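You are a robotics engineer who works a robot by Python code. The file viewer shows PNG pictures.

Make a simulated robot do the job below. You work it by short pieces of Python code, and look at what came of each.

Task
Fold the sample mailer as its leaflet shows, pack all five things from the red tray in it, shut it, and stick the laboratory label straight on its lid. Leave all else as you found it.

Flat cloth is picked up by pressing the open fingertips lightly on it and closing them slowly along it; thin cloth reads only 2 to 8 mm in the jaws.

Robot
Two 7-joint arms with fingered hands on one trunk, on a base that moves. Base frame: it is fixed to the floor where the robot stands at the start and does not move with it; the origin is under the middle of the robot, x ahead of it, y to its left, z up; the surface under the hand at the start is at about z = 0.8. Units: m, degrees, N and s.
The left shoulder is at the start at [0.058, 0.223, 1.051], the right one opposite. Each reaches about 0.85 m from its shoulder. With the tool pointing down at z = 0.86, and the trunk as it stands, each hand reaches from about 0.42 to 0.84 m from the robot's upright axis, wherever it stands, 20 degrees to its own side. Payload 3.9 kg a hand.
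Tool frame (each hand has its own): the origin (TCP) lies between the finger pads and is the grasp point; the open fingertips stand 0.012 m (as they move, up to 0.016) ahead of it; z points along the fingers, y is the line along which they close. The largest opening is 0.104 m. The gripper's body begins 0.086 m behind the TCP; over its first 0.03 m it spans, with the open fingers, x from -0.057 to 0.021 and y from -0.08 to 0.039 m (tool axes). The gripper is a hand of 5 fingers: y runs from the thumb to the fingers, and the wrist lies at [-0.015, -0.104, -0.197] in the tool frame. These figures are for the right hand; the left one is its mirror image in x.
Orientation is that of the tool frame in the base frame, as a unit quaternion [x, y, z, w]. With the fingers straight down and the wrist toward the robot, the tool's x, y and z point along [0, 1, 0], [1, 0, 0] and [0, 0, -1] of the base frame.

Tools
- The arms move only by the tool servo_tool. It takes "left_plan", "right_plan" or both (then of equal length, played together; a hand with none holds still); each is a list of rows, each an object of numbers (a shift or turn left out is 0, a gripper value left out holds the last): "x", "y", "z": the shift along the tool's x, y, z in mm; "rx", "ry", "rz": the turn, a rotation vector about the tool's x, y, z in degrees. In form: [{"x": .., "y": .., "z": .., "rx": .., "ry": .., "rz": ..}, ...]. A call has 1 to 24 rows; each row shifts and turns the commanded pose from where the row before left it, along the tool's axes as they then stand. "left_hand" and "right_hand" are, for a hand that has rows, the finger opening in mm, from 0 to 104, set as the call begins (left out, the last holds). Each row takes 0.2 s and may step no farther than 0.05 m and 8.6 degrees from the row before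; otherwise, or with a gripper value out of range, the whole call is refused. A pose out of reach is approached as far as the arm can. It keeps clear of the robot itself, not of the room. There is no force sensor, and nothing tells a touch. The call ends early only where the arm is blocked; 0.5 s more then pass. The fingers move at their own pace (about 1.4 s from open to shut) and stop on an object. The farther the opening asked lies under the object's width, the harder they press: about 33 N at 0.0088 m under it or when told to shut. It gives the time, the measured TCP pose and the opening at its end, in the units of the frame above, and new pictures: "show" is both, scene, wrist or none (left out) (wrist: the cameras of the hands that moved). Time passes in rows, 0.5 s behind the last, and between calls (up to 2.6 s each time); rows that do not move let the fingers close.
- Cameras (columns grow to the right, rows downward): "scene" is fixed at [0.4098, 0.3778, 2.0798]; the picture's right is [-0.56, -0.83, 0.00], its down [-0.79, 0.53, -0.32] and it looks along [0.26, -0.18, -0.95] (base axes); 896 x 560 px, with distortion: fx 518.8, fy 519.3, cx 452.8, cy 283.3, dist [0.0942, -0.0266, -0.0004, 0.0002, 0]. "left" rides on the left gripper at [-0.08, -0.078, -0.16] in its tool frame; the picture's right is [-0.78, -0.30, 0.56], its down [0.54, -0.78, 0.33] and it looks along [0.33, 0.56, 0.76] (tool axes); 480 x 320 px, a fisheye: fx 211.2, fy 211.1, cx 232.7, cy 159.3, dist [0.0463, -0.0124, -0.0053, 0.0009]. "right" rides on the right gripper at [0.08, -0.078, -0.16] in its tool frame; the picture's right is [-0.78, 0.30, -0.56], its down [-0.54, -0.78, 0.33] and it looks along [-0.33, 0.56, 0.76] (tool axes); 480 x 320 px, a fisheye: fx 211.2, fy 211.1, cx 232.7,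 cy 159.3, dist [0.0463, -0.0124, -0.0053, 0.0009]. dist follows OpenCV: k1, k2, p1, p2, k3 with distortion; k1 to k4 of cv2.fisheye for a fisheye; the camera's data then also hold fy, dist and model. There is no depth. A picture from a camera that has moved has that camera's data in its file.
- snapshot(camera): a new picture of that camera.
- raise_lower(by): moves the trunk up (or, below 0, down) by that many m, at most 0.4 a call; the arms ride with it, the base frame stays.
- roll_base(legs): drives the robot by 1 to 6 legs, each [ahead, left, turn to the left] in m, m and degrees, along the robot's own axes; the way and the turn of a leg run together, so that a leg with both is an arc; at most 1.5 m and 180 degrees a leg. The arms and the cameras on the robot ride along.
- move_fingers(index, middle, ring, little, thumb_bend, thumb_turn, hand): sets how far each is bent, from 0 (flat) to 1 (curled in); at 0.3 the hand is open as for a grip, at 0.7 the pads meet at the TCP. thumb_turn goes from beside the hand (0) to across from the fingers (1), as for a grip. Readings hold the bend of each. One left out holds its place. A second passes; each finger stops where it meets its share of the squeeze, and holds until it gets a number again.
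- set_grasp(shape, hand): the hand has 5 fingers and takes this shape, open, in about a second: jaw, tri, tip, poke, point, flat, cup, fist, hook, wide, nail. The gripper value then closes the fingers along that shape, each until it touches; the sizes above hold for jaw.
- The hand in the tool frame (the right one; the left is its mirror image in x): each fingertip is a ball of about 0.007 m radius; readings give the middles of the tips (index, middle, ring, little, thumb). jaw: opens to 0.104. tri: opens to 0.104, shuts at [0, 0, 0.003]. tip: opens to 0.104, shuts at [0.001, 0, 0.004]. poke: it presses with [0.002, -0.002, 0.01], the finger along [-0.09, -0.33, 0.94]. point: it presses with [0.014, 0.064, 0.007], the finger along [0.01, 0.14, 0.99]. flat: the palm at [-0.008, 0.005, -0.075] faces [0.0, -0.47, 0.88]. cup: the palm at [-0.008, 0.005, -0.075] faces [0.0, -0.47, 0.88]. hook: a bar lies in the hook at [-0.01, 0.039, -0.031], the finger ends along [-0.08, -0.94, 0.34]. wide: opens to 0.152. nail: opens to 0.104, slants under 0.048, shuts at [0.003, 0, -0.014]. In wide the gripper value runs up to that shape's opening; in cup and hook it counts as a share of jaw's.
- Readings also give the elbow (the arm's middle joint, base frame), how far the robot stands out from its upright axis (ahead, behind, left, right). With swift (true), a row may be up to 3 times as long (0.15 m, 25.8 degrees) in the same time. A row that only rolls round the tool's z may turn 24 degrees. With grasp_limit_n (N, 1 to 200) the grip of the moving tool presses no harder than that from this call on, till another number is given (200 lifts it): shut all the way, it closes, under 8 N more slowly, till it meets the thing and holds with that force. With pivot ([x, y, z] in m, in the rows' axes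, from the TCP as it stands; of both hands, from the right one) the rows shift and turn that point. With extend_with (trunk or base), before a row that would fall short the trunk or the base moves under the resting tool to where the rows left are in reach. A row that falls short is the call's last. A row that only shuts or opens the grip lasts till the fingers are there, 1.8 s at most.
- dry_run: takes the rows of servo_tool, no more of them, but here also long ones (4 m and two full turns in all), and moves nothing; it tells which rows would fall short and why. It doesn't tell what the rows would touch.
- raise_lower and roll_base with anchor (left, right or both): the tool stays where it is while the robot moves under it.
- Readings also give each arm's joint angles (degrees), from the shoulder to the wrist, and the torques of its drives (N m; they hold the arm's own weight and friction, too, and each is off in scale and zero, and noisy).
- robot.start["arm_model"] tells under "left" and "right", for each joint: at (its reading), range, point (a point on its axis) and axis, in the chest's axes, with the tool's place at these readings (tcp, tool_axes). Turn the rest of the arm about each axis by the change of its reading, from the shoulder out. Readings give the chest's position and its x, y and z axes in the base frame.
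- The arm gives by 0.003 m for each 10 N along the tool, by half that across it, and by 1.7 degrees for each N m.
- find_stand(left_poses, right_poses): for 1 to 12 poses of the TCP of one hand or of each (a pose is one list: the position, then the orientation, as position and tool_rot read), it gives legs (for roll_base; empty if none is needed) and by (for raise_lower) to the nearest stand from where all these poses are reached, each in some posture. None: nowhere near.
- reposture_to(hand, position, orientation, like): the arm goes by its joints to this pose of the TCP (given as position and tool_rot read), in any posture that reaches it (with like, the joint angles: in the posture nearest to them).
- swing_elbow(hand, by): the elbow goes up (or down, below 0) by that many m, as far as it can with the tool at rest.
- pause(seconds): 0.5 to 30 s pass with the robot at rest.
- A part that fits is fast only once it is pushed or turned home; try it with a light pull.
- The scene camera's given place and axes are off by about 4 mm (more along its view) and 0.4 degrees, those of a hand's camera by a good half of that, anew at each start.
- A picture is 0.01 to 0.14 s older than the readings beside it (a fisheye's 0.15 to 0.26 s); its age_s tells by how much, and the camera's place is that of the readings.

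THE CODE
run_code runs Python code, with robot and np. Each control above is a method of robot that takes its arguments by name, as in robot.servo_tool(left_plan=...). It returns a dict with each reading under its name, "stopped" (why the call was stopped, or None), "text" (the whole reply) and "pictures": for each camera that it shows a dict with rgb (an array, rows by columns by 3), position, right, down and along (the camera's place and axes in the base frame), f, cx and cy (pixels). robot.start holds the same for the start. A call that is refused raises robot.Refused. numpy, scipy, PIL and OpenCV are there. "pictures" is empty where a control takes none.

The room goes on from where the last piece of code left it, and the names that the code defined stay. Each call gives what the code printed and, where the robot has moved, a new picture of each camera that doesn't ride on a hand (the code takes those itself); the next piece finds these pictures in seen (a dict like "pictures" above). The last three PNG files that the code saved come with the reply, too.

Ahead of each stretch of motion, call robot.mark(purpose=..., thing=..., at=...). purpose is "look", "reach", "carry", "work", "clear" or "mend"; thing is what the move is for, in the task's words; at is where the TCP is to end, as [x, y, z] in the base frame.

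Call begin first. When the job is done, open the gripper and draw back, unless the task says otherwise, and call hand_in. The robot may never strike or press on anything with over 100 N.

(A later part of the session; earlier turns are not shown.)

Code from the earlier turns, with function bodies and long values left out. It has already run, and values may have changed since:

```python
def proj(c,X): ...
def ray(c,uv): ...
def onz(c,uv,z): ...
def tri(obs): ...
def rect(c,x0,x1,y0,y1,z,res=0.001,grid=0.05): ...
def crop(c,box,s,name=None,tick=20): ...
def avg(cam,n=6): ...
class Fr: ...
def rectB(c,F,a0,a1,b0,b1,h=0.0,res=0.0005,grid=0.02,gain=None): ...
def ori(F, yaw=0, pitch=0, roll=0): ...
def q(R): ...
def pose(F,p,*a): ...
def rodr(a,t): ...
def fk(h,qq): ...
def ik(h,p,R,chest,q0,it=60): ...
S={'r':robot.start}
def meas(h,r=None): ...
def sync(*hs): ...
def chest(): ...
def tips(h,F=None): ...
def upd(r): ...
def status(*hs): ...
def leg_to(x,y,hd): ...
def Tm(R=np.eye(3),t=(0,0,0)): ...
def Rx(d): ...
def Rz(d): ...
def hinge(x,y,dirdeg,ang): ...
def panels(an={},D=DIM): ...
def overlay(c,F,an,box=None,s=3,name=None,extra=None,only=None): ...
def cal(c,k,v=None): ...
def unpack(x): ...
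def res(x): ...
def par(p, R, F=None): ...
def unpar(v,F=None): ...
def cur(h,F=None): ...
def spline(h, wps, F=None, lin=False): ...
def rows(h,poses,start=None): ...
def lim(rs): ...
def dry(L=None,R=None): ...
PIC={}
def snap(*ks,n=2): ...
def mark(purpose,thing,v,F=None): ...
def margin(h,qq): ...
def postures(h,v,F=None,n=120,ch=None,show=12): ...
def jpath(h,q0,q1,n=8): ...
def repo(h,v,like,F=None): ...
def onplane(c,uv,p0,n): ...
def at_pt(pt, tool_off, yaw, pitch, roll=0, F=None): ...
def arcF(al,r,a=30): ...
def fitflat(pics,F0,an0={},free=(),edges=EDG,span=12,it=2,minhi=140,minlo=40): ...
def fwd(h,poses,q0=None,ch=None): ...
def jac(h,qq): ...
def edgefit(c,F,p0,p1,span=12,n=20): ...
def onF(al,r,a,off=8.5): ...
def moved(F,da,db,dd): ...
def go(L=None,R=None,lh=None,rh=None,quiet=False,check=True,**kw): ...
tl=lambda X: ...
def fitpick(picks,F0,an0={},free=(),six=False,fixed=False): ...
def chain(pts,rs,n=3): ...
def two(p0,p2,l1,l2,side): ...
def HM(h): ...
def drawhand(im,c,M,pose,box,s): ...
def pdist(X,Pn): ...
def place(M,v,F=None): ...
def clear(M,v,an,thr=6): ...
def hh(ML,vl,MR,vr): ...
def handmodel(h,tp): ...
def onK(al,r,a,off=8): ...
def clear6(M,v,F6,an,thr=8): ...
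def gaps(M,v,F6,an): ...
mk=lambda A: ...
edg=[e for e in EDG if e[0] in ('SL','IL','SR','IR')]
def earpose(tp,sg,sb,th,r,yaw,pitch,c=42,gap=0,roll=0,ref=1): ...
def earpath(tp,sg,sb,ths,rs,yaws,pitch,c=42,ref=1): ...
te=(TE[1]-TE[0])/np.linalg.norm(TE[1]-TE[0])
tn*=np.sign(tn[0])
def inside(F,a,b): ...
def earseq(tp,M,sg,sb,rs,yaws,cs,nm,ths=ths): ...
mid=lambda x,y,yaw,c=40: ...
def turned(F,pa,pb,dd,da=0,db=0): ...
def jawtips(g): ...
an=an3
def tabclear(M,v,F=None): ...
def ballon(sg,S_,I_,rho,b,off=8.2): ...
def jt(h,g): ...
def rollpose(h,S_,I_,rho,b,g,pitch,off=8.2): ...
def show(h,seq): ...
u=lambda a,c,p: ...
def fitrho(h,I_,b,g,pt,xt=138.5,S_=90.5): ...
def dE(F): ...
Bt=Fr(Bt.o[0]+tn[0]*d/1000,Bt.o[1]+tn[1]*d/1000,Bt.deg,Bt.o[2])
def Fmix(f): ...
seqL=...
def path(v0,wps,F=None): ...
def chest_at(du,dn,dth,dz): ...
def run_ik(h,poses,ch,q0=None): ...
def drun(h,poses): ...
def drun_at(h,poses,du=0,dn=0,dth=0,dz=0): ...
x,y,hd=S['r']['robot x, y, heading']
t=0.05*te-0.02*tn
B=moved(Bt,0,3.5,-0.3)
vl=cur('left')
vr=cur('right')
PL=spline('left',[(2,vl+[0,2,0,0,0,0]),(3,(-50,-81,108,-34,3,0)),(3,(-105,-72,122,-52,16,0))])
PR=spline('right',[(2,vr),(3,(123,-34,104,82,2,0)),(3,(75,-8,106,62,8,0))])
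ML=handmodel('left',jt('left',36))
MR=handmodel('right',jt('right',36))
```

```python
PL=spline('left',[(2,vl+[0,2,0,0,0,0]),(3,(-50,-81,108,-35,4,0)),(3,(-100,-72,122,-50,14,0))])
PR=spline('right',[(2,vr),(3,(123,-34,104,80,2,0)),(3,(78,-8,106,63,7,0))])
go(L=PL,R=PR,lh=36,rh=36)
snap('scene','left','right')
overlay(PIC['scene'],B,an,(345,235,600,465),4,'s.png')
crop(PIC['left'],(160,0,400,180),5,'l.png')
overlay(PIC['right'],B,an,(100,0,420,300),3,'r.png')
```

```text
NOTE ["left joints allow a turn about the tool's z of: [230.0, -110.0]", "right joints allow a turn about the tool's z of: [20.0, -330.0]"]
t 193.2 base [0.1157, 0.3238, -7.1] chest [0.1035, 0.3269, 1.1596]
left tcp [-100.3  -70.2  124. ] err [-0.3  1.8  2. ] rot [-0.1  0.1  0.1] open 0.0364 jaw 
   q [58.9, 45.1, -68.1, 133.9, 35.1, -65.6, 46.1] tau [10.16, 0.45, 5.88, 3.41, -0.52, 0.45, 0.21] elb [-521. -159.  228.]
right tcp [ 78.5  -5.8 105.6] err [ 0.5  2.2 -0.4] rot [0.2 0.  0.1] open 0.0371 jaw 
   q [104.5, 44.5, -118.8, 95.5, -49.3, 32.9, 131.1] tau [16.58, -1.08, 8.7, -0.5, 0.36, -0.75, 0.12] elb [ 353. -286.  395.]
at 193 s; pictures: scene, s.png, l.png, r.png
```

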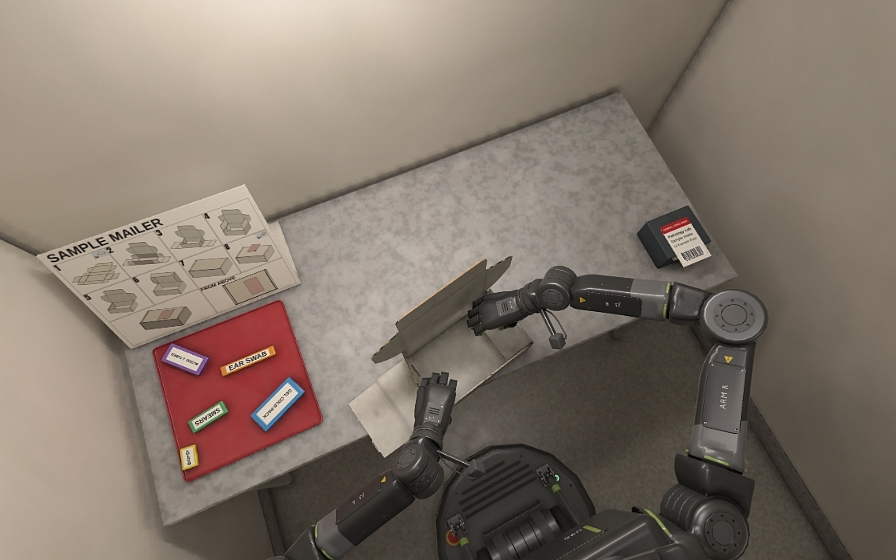

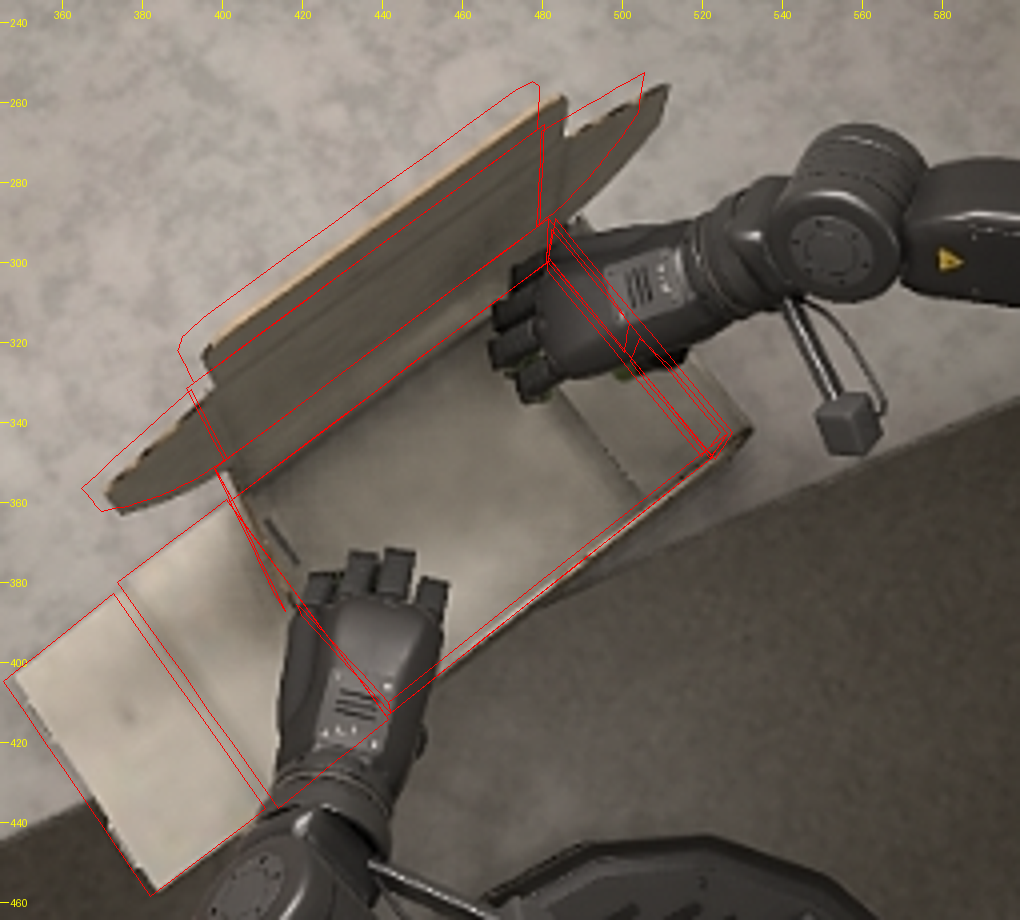

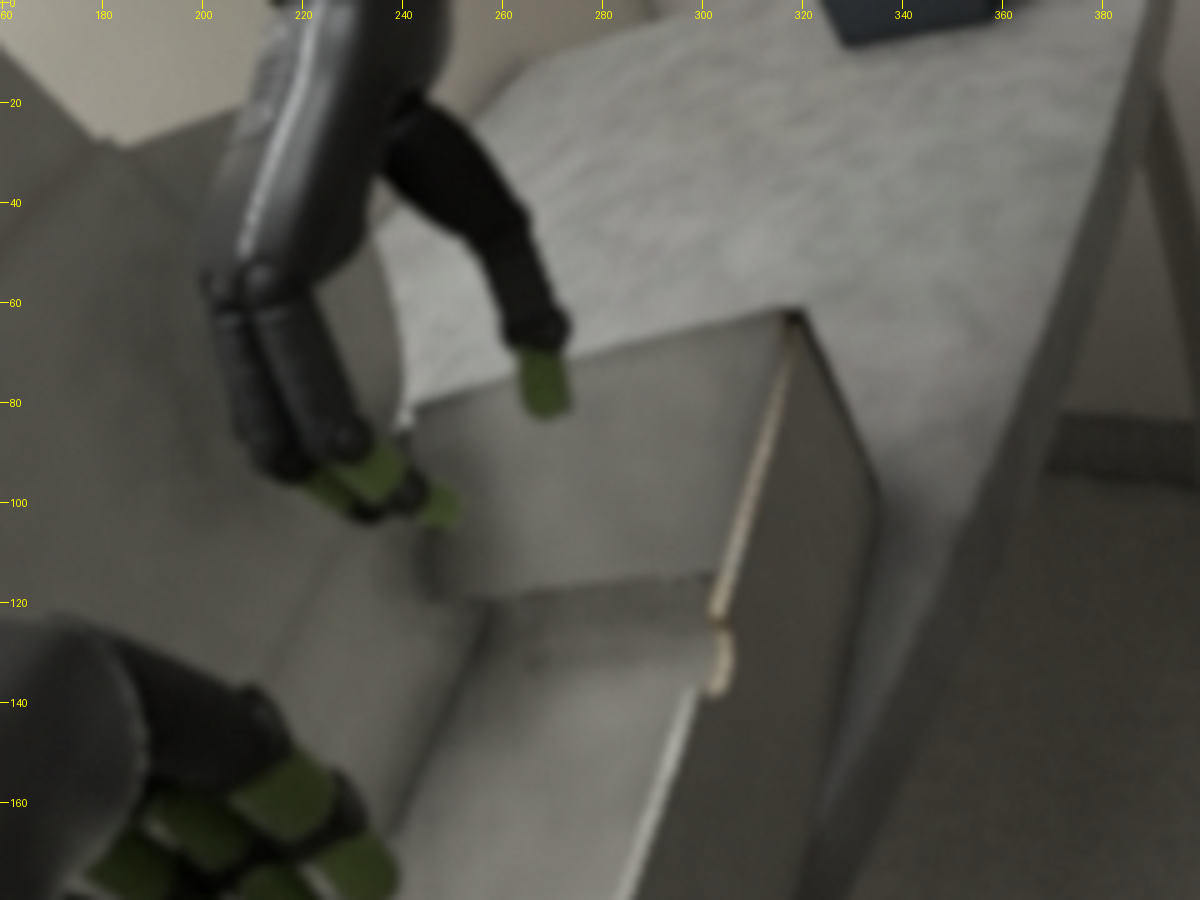

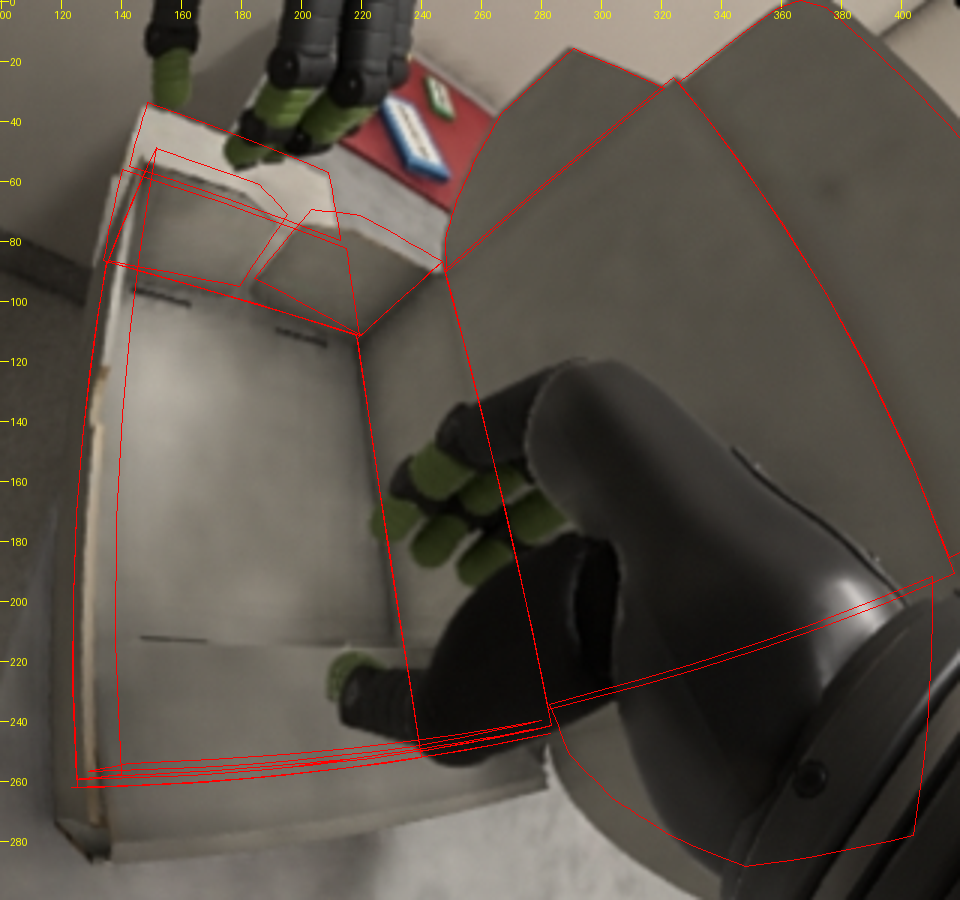

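```python
sync()
snap('scene','left','right',n=4)
crop(PIC['right'],(100,190,220,300),9,'r.png')
crop(PIC['left'],(290,45,350,115),14,'l.png')
crop(PIC['scene'],(30,175,300,350),5,'s.png')
```

```text
at 193 s; pictures: r.png, l.png, s.png
```

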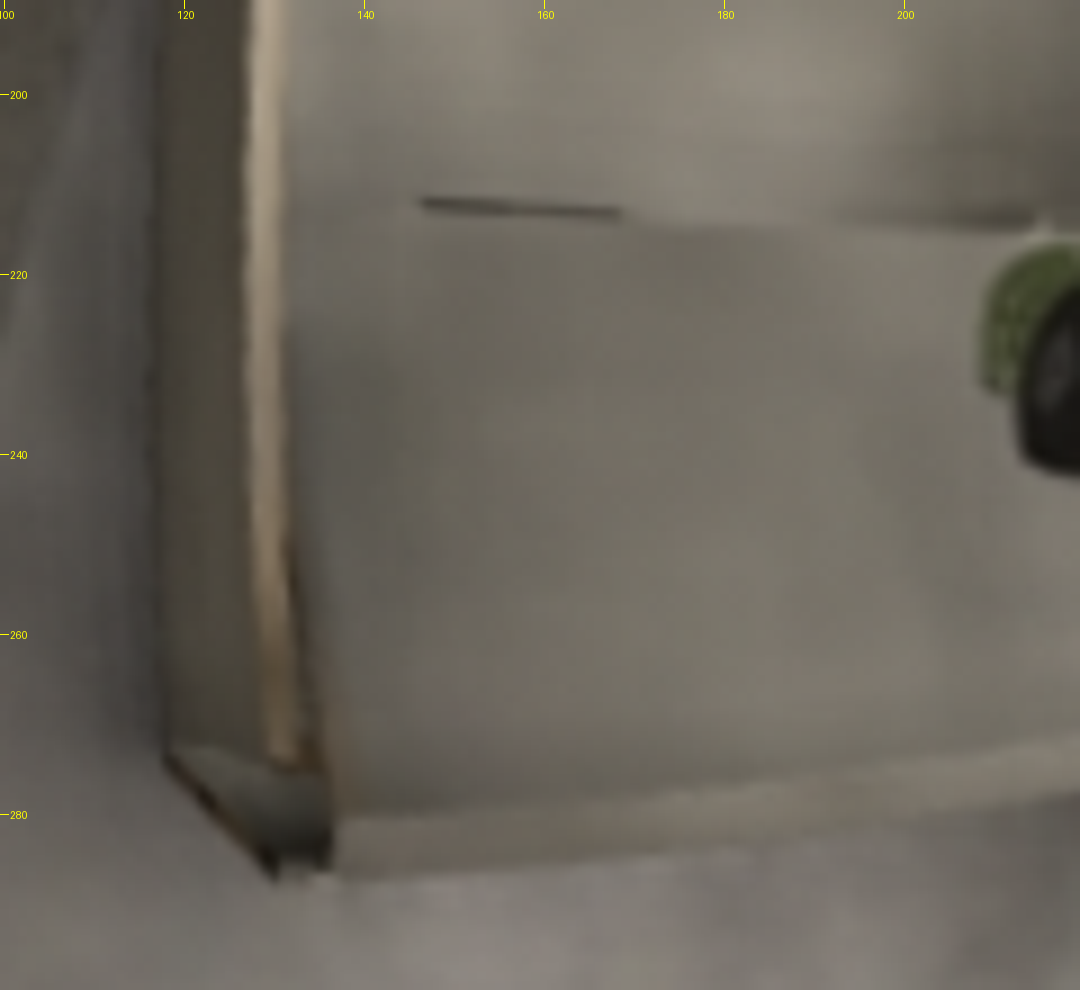

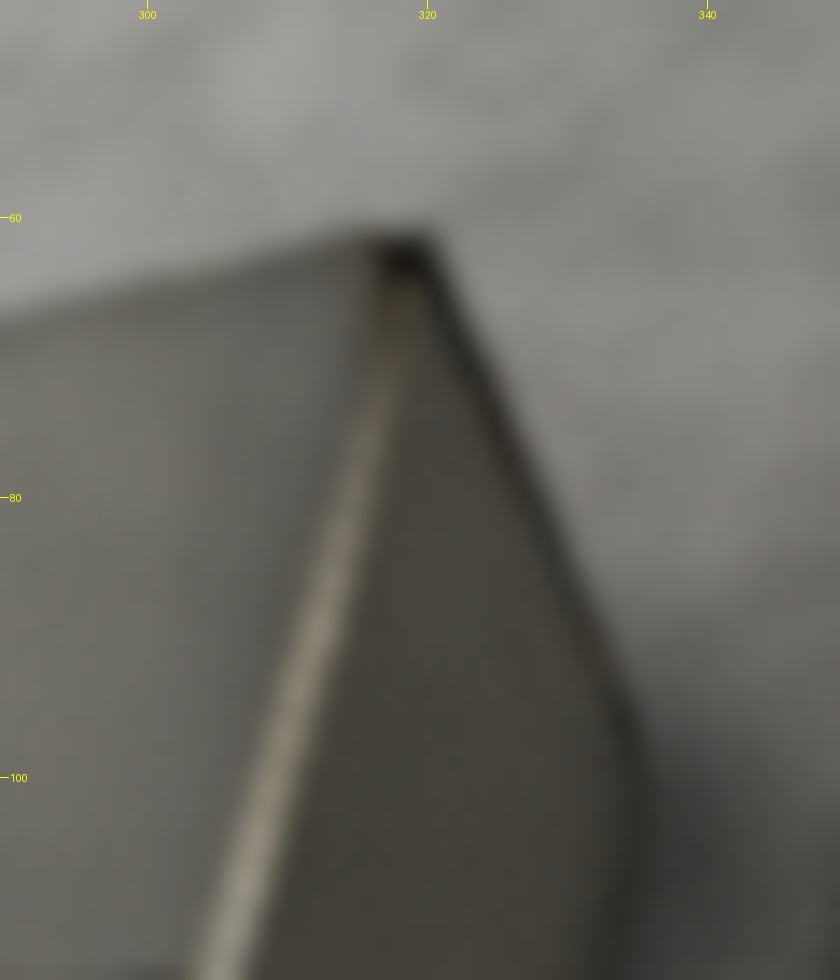

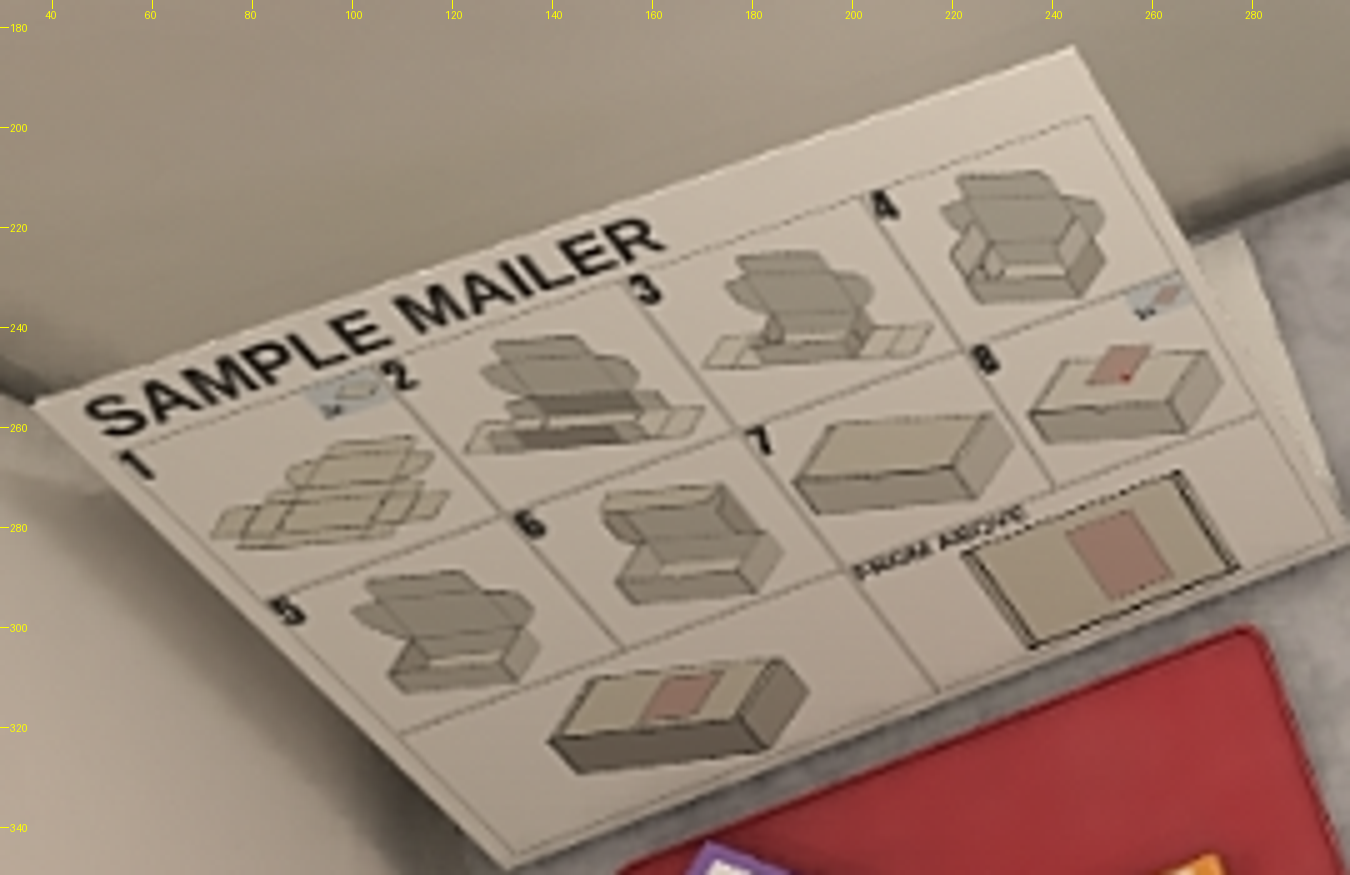

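```python
pk=[('scene','IL',1,(383.5,457.5)),('scene','IL',2,(348.5,403.5)),('scene','WR',5,(511,255.5)),('scene','WL',5,(370.5,358.5)),('right','IL',2,(210,58)),('right','WL',5,(290,15.5)),('right','base',2,(218.5,112)),('right','base',1,(118,274)),('left','base',1,(335,98)),('right','F',1,(131,274)),('right','F',2,(147,52))]
pk[6]=('right','base',3,(218.5,112))
an.update(SR=80,IR=140)
B3,an3=fitpick(pk,B,an,free=('K','F'))
def line2d(cam,uv,F):
    c=PIC[cam]; o=F.l(c['position'])*1000; d=F.R.T@ray(c,np.array(uv,float))[0]; return o[[0,2]],d[[0,2]]/np.linalg.norm(d[[0,2]])
def inter(obs,F):
    A=np.zeros((2,2)); b=np.zeros(2)
    for cam,uv in obs:
        o,d=line2d(cam,uv,F); M=np.eye(2)-np.outer(d,d); A+=M; b+=M@o
    return np.linalg.solve(A,b).round(1)
print('L2',inter([('right',(150,279.5)),('right',(200,274.5)),('left',(290,67.5)),('left',(310,62))],B3))
print('L3',inter([('right',(180,214.5)),('left',(275,117))],B3))
for nm,uv in (('L1',(150,286.3)),('L1',(200,280.8)),('L2',(150,279.5)),('L4',(157,212.3))):
    o,d=line2d('right',uv,B3); print(nm,o.round(),d.round(3),[(c_,round(o[0]+d[0]*(c_-o[1])/d[1],1)) for c_ in (88,84,80,30,20)])
crop(PIC['left'],(230,50,345,145),9,'l.png')
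overlay(PIC['right'],B3,an3,(100,0,320,300),4,'r.png',only=['base','F','SR','IR','K'])
```

```text
pose [ 9.9 -4.6 -0.3  0.   0.   0. ] deg 3.0 {'K': 88.0, 'F': 88.0} res [2.7 1.3 1.9 1.6 1.8 1.2 3.2 3.6 1.  3.7 0.5]
L2 [133.2  82.7]
L3 [68.  33.7]
L1 [119. 255.] [ 0.114 -0.993] [(88, np.float64(137.7)), (84, np.float64(138.2)), (80, np.float64(138.6)), (30, np.float64(144.4)), (20, np.float64(145.5))]
L1 [119. 255.] [ 0.117 -0.993] [(88, np.float64(138.3)), (84, np.float64(138.7)), (80, np.float64(139.2)), (30, np.float64(145.1)), (20, np.float64(146.3))]
L2 [119. 255.] [ 0.083 -0.997] [(88, np.float64(132.5)), (84, np.float64(132.8)), (80, np.float64(133.2)), (30, np.float64(137.3)), (20, np.float64(138.2))]
L4 [119. 255.] [-0.229 -0.973] [(88, np.float64(79.3)), (84, np.float64(78.3)), (80, np.float64(77.4)), (30, np.float64(65.6)), (20, np.float64(63.2))]
at 193 s; pictures: l.png, r.png
```

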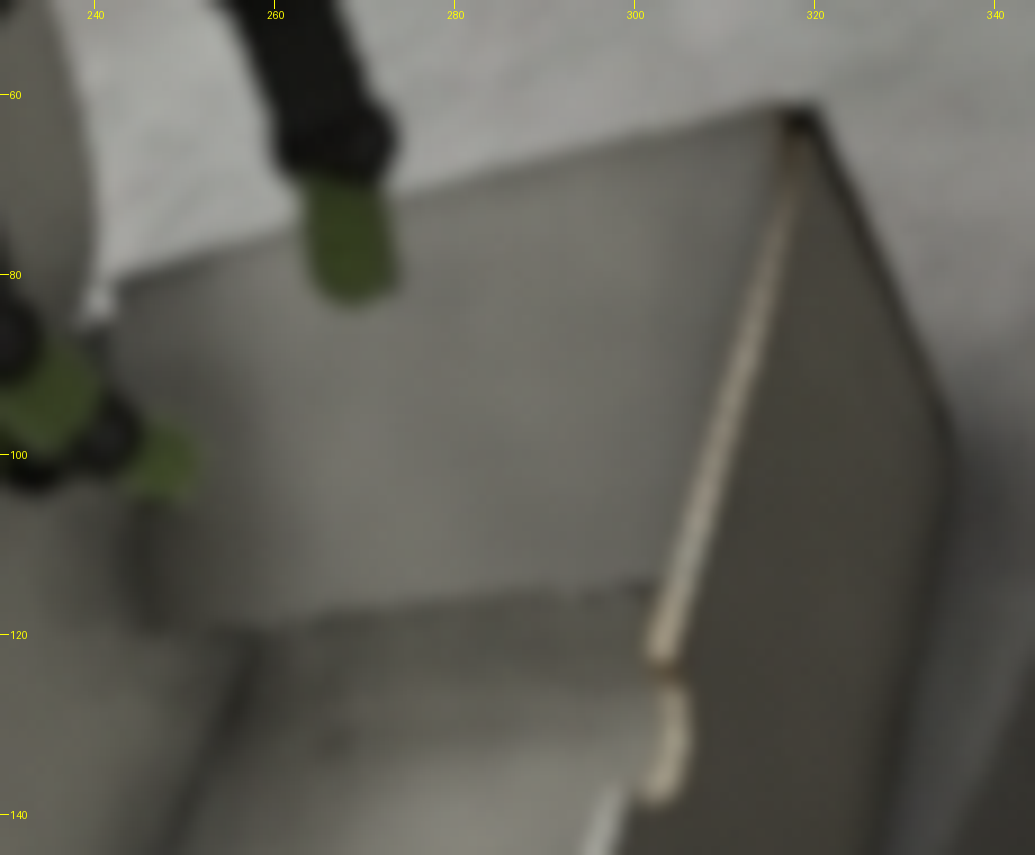

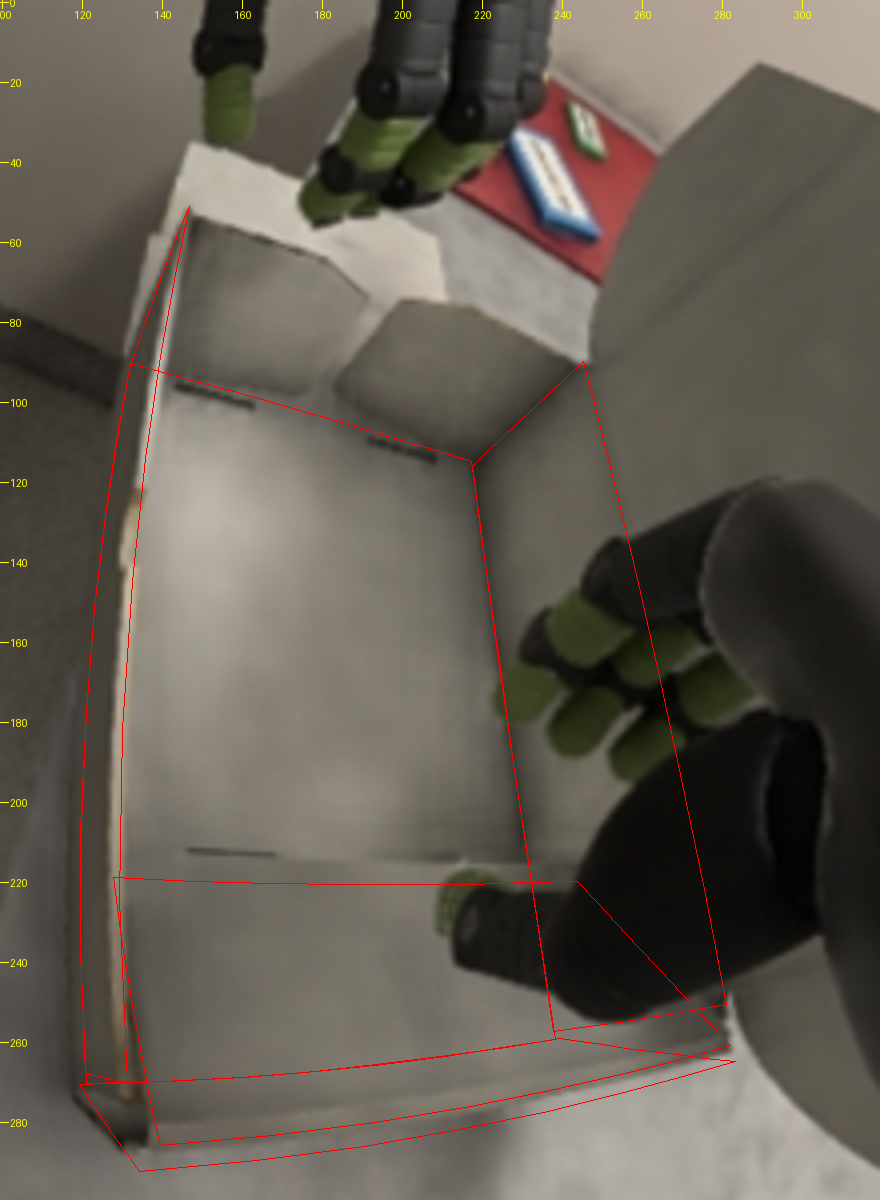

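```python
pk=[('scene','IL',1,(383.5,457.5)),('scene','IL',2,(348.5,403.5)),('scene','WR',5,(511,255.5)),('scene','WL',5,(370.5,358.5))]
B3,an3=fitpick(pk,B,an,free=('K',))
B=B3; an.update(SR=83,IR=134,K=an3['K'],F=88)
for nm,ab in dict(centre=(0,0),corner=(-300,-77),press=(10,-5),tip=(-268,-58),ring=(-270,-41),little=(-285,-26),roll=(-125,-35)).items(): print(nm,round(inside(B,*ab)))
MRc=handmodel('right',jt('right',0)); ML=handmodel('left',jt('left',104))
vr=(12,0,0,30,8,0)
PR=spline('right',[(4,(28,-2,88,42,8,0)),(3,(12,0,45,30,8,0)),(3,(12,0,12,30,8,0)),(2,vr)])
uL=lambda a,c,p,b=-58:at_pt((-a,b,c),jt('left',104)[1],-90,p)
PL=spline('left',[(3,(-175,-68,122,-66,26,0)),(4,(-300,-68,75,-82,40,0)),(3,(-372,-69,-5,-89,47,0)),(2,uL(328,-22,50))])
for p,r in zip(PL,PR):
    v=par(*p); w=par(*r); print(v.round(),[c for c in clear(ML,v,{**an,'SL':.7},12) if c[1]!='table'],tabclear(ML,v),w.round(),clear(MRc,w,an,10),hh(ML,v,MRc,w))
print(lim(rows('left',PL)),lim(rows('right',PR)))
for s in [(90.5,82,44,-25,56,36),(90.5,105,48,-25,56,26),(90.5,131,63,-25,56,12)]:
    print(hh(handmodel('left',jt('left',56)),rollpose('left',*s),MRc,(12,0,11,30,8,0)),clear(MRc,(12,0,11,30,8,0),{**an,'SL':90,'IL':s[1]},25))
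drun('left',PL+[unpar(rollpose('left',*s)) for s in seqL]+[unpar((-125,-35,32,-90,0,0))])
```

```text
pose [ 5.5 -3.  -0.4  0.   0.   0. ] deg 2.9 {'K': 88.8} res [0.5 0.7 0.5 0.4]
centre 83
corner -65
press 81
tip -39
ring -23
little -12
roll 19
[-126.  -68.  124.  -56.   18.    0.] [] (109, 'th') [ 59.  -2. 104.  57.   7.   0.] [] (100, 'f0', 'f0')
[-150.  -68.  123.  -61.   22.    0.] [] (106, 'th') [ 47.  -2. 100.  52.   8.   0.] [] (114, 'f0', 'f0')
[-175.  -68.  122.  -66.   26.    0.] [] (102, 'th') [36. -2. 95. 47.  8.  0.] [] (132, 'f0', 'f0')
[-204.  -68.  117.  -71.   30.    0.] [] (97, 'th') [28. -2. 88. 42.  8.  0.] [] (156, 'f0', 'f0')
[-237.  -68.  106.  -75.   33.    0.] [] (88, 'th') [21. -1. 77. 37.  8.  0.] [] (184, 'f1', 'f0')
[-270.  -68.   91.  -79.   37.    0.] [] (80, 'th') [15. -0. 60. 32.  8.  0.] [] (213, 'f1', 'f0')
[-300.  -68.   75.  -82.   40.    0.] [] (73, 'th') [12. -0. 45. 30.  8.  0.] [] (241, 'f1', 'f0')
[-331.  -68.   53.  -85.   43.    0.] [] (71, 'th') [12. -0. 33. 30.  8.  0.] [] (272, 'f1', 'f0')
[-359.  -69.   25.  -87.   45.    0.] [] (68, 'f2') [12. -0. 21. 30.  8.  0.] [('th', 'table', 10)] (300, 'f2', 'f0')
[-372.  -69.   -5.  -89.   47.    0.] [] (47, 'f2') [12. -0. 12. 30.  8.  0.] [('f0', 'table', 2), ('f1', 'table', 2), ('f2', 'table', 6), ('th', 'table', 1)] (313, 'f2', 'f0')
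[-372.  -69.  -34.  -90.   49.    0.] [] (29, 'f3') [12. -0.  5. 30.  8.  0.] [('f0', 'table', -5), ('f1', 'table', -5), ('f2', 'table', -1), ('th', 'table', -6)] (315, 'f2', 'f0')
[-369.  -69.  -65.  -90.   50.    0.] [] (20, 'f3') [12. -0.  0. 30.  8.  0.] [('f0', 'table', -10), ('f1', 'table', -10), ('f2', 'table', -6), ('f3', 'table', 6), ('th', 'table', -11)] (316, 'f2', 'f0')
(np.float64(40.5), np.float64(7.2)) (np.float64(17.5), np.float64(5.9))
(64, 'f1', 'palm') [('f0', 'table', 1), ('f1', 'table', 1), ('f2', 'table', 5), ('f3', 'table', 17), ('f3', 'IR', 16), ('th', 'table', 0)]
(50, 'f2', 'palm') [('f0', 'table', 1), ('f1', 'table', 1), ('f2', 'table', 5), ('f3', 'table', 17), ('f3', 'IR', 16), ('th', 'table', 0)]
(40, 'f2', 'palm') [('f0', 'table', 1), ('f1', 'table', 1), ('f2', 'table', 5), ('f3', 'table', 17), ('f3', 'IR', 16), ('th', 'table', 0)]
['every row is in reach']
at 193 s; pictures: scene
```

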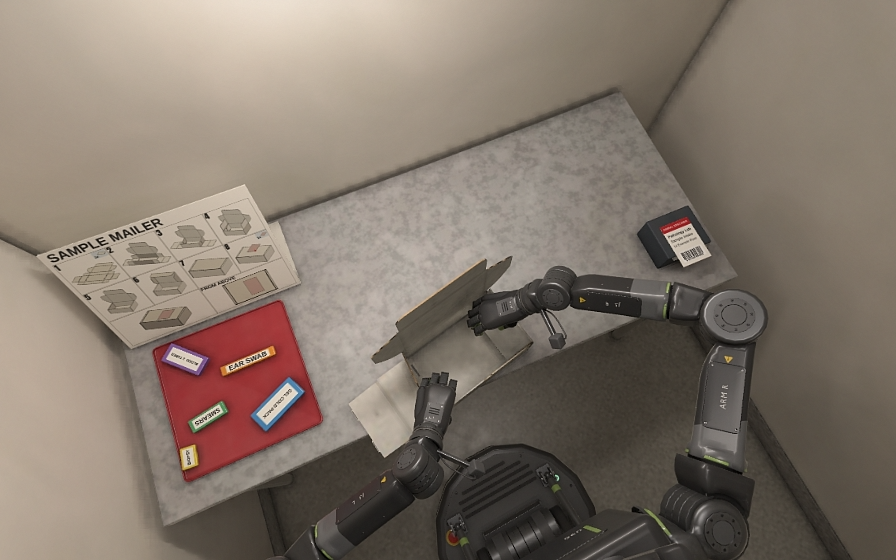

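```python
PL=spline('left',[(3,(-175,-68,122,-66,26,0)),(4,(-300,-70,75,-82,40,0)),(3,(-372,-73,-5,-89,47,0)),(2,uL(328,-22,50,-62))])
mark('reach','left side panel of the mailer',uL(328,-22,50,-62))
go(L=PL,R=PR,lh=104,rh=0)
snap('scene','left','right')
B3,_=fitflat([PIC['scene']],B,an,edges=[e for e in edg if e[0]=='IL'],span=8)
overlay(PIC['scene'],B3,an,(320,235,575,475),4,'s.png')
overlay(PIC['right'],B3,an,(0,0,480,320),2,'r.png')
print(tips('left',B3).round(),tips('right',B3).round())
```

```text
NOTE ["left joints allow a turn about the tool's z of: [70.0, -110.0]", "right joints allow a turn about the tool's z of: [10.0, -360.0]"]
t 199.7 base [0.1157, 0.3238, -7.1] chest [0.0993, 0.3288, 1.159]
left tcp [-368.2  -73.9  -67.2] err [ 0.8 -0.9 -2.6] rot [-0.3  0.1 -0.1] open 0.0965 jaw 
   q [9.5, 46.3, -19.8, 59.7, 141.2, -89.0, -117.3] tau [6.57, 9.45, 4.18, 4.38, 1.03, -0.74, 0.15] elb [-567. -321.  132.]
right tcp [ 9.4  0.3 12.5] err [-2.6  0.3 12.5] rot [-1.3 -0.4 -0.1] open 0.0 jaw 
   q [23.1, 12.3, -23.7, 106.0, -150.8, 72.9, 170.4] tau [3.21, 0.77, -0.44, -0.94, -0.1, 1.45, 0.03] elb [ 178. -370.   62.]
fit [17] shift [-0.  -2.9  0. ] deg 2.32 {} med 0.09
[[-328.  -80.  -24.]
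 [-326.  -63.  -25.]
 [-330.  -48.  -21.]
 [-346.  -32.  -11.]
 [-405.  -75. -115.]] [[ 1.  3.  8.]
 [14. 10. 10.]
 [32. 19. 13.]
 [45. 29. 26.]
 [ 8.  5. 12.]]
at 203 s; pictures: scene, s.png, r.png
```

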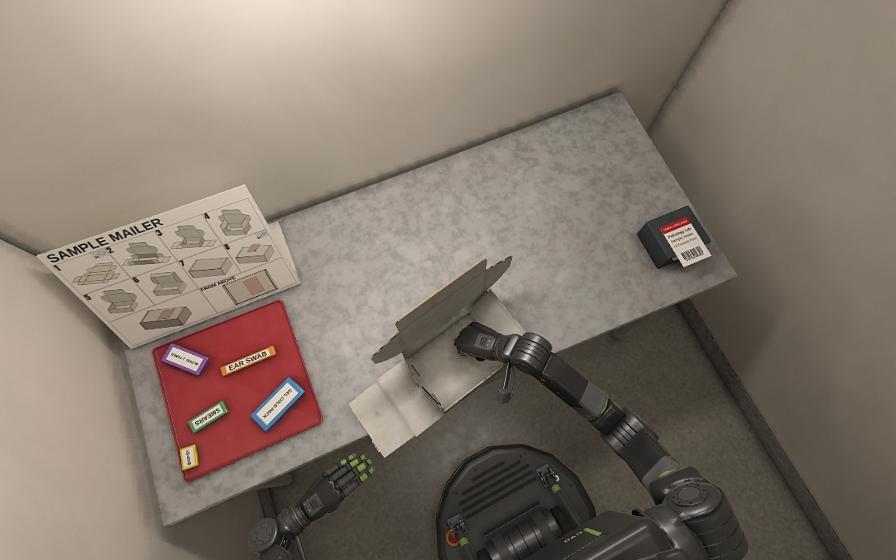

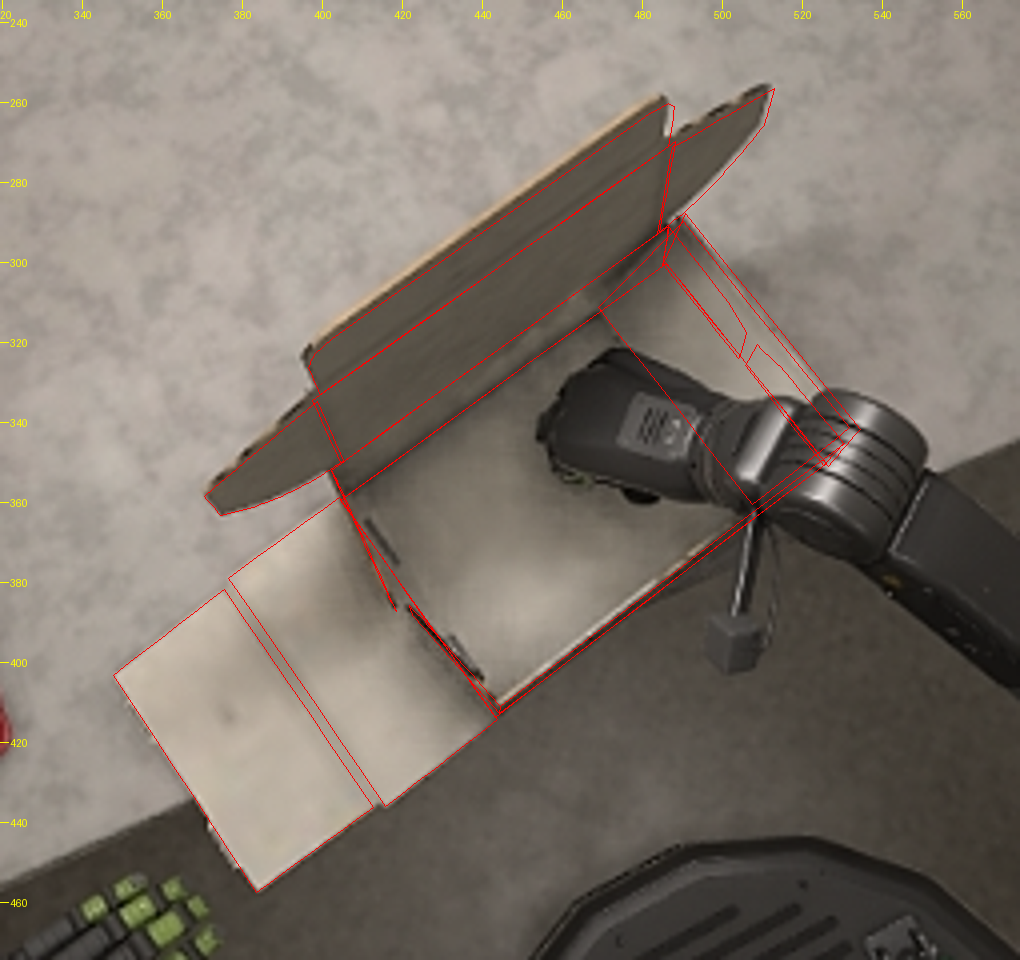

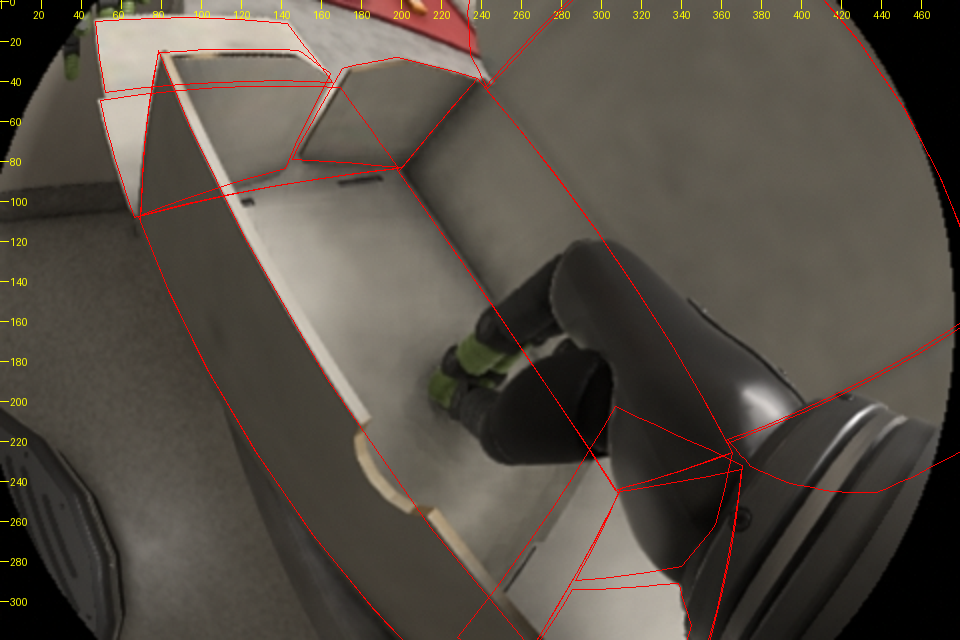

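```python
B=B3
seq1=[(2,2,50,-61,104,56),(10,10,50,-60,104,55),(20,17,50,-56,104,52),(32,21,50,-48,104,48),(45,22,50,-40,104,45),(58,22,50,-30,104,45),(70,22,50,-22,104,45),(80,22,50,-15,104,45),(88,23,50,-11,104,45),(91,32,50,-10,104,45),(91,42,50,-10,104,45)]
wp=[(2,uL(298,-26,53,-61)),(2,uL(272,-19,56,-61))]+[(1,rollpose('left',*s)) for s in seq1]
PL=spline('left',wp)
for r in PL[:9]: w=par(*r); print(w.round(),tabclear(ML,w))
fwd('left',PL)
mark('work','left side wall of the mailer',wp[-1][1])
go(L=PL)
snap('scene','left','right'); an.update(SL=91,IL=42,KL=90,FL=90)
overlay(PIC['scene'],B,an,(320,235,575,475),4,'s.png')
overlay(PIC['right'],B,an,(40,0,280,160),5,'r.png')
overlay(PIC['left'],B,an,(60,0,400,300),3,'l.png')
```

```text
[-352.  -73.  -69.  -90.   52.    0.] (19, 'f3')
[-337.  -72.  -71.  -90.   53.    0.] (15, 'f3')
[-321.  -72.  -69.  -90.   55.    0.] (12, 'f3')
[-308.  -72.  -66.  -90.   56.    0.] (9, 'f3')
[-303.  -72.  -47.  -90.   56.    0.] (13, 'f3')
[-301.  -71.  -20.  -90.   55.    0.] (31, 'f2')
[-295.  -67.   12.  -90.   52.    0.] (55, 'f2')
[-281.  -59.   43.  -90.   48.    0.] (44, 'th')
[-261.  -51.   68.  -90.   45.    0.] (39, 'th')
[(0, 23), (0, 23), (0, 23), (0, 22), (0, 22), (0, 21), (0, 21), (0, 24), (0, 27), (0, 30), (0, 32), (0, 35), (0, 37), (0, 39), (0, 40)] [ 29.  42. -35.  97. 124. -52. -76.] elb [-534. -249.  140.]
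NOTE ["left joints allow a turn about the tool's z of: [130.0, -30.0]"]
t 206.8 base [0.1157, 0.3239, -7.1] chest [0.0998, 0.3285, 1.1588]
left tcp [-143.1  -21.1   92.5] err [-2.4 -0.1  0.5] rot [-0.3  0.2 -0.2] open 0.0962 jaw 
   q [28.4, 42.6, -33.8, 96.9, 124.4, -52.5, -76.7] tau [9.45, 2.96, 4.78, 6.02, 0.75, 0.13, 0.12] elb [-532. -250.  141.]
at 210 s; pictures: scene, s.png, r.png, l.png
```

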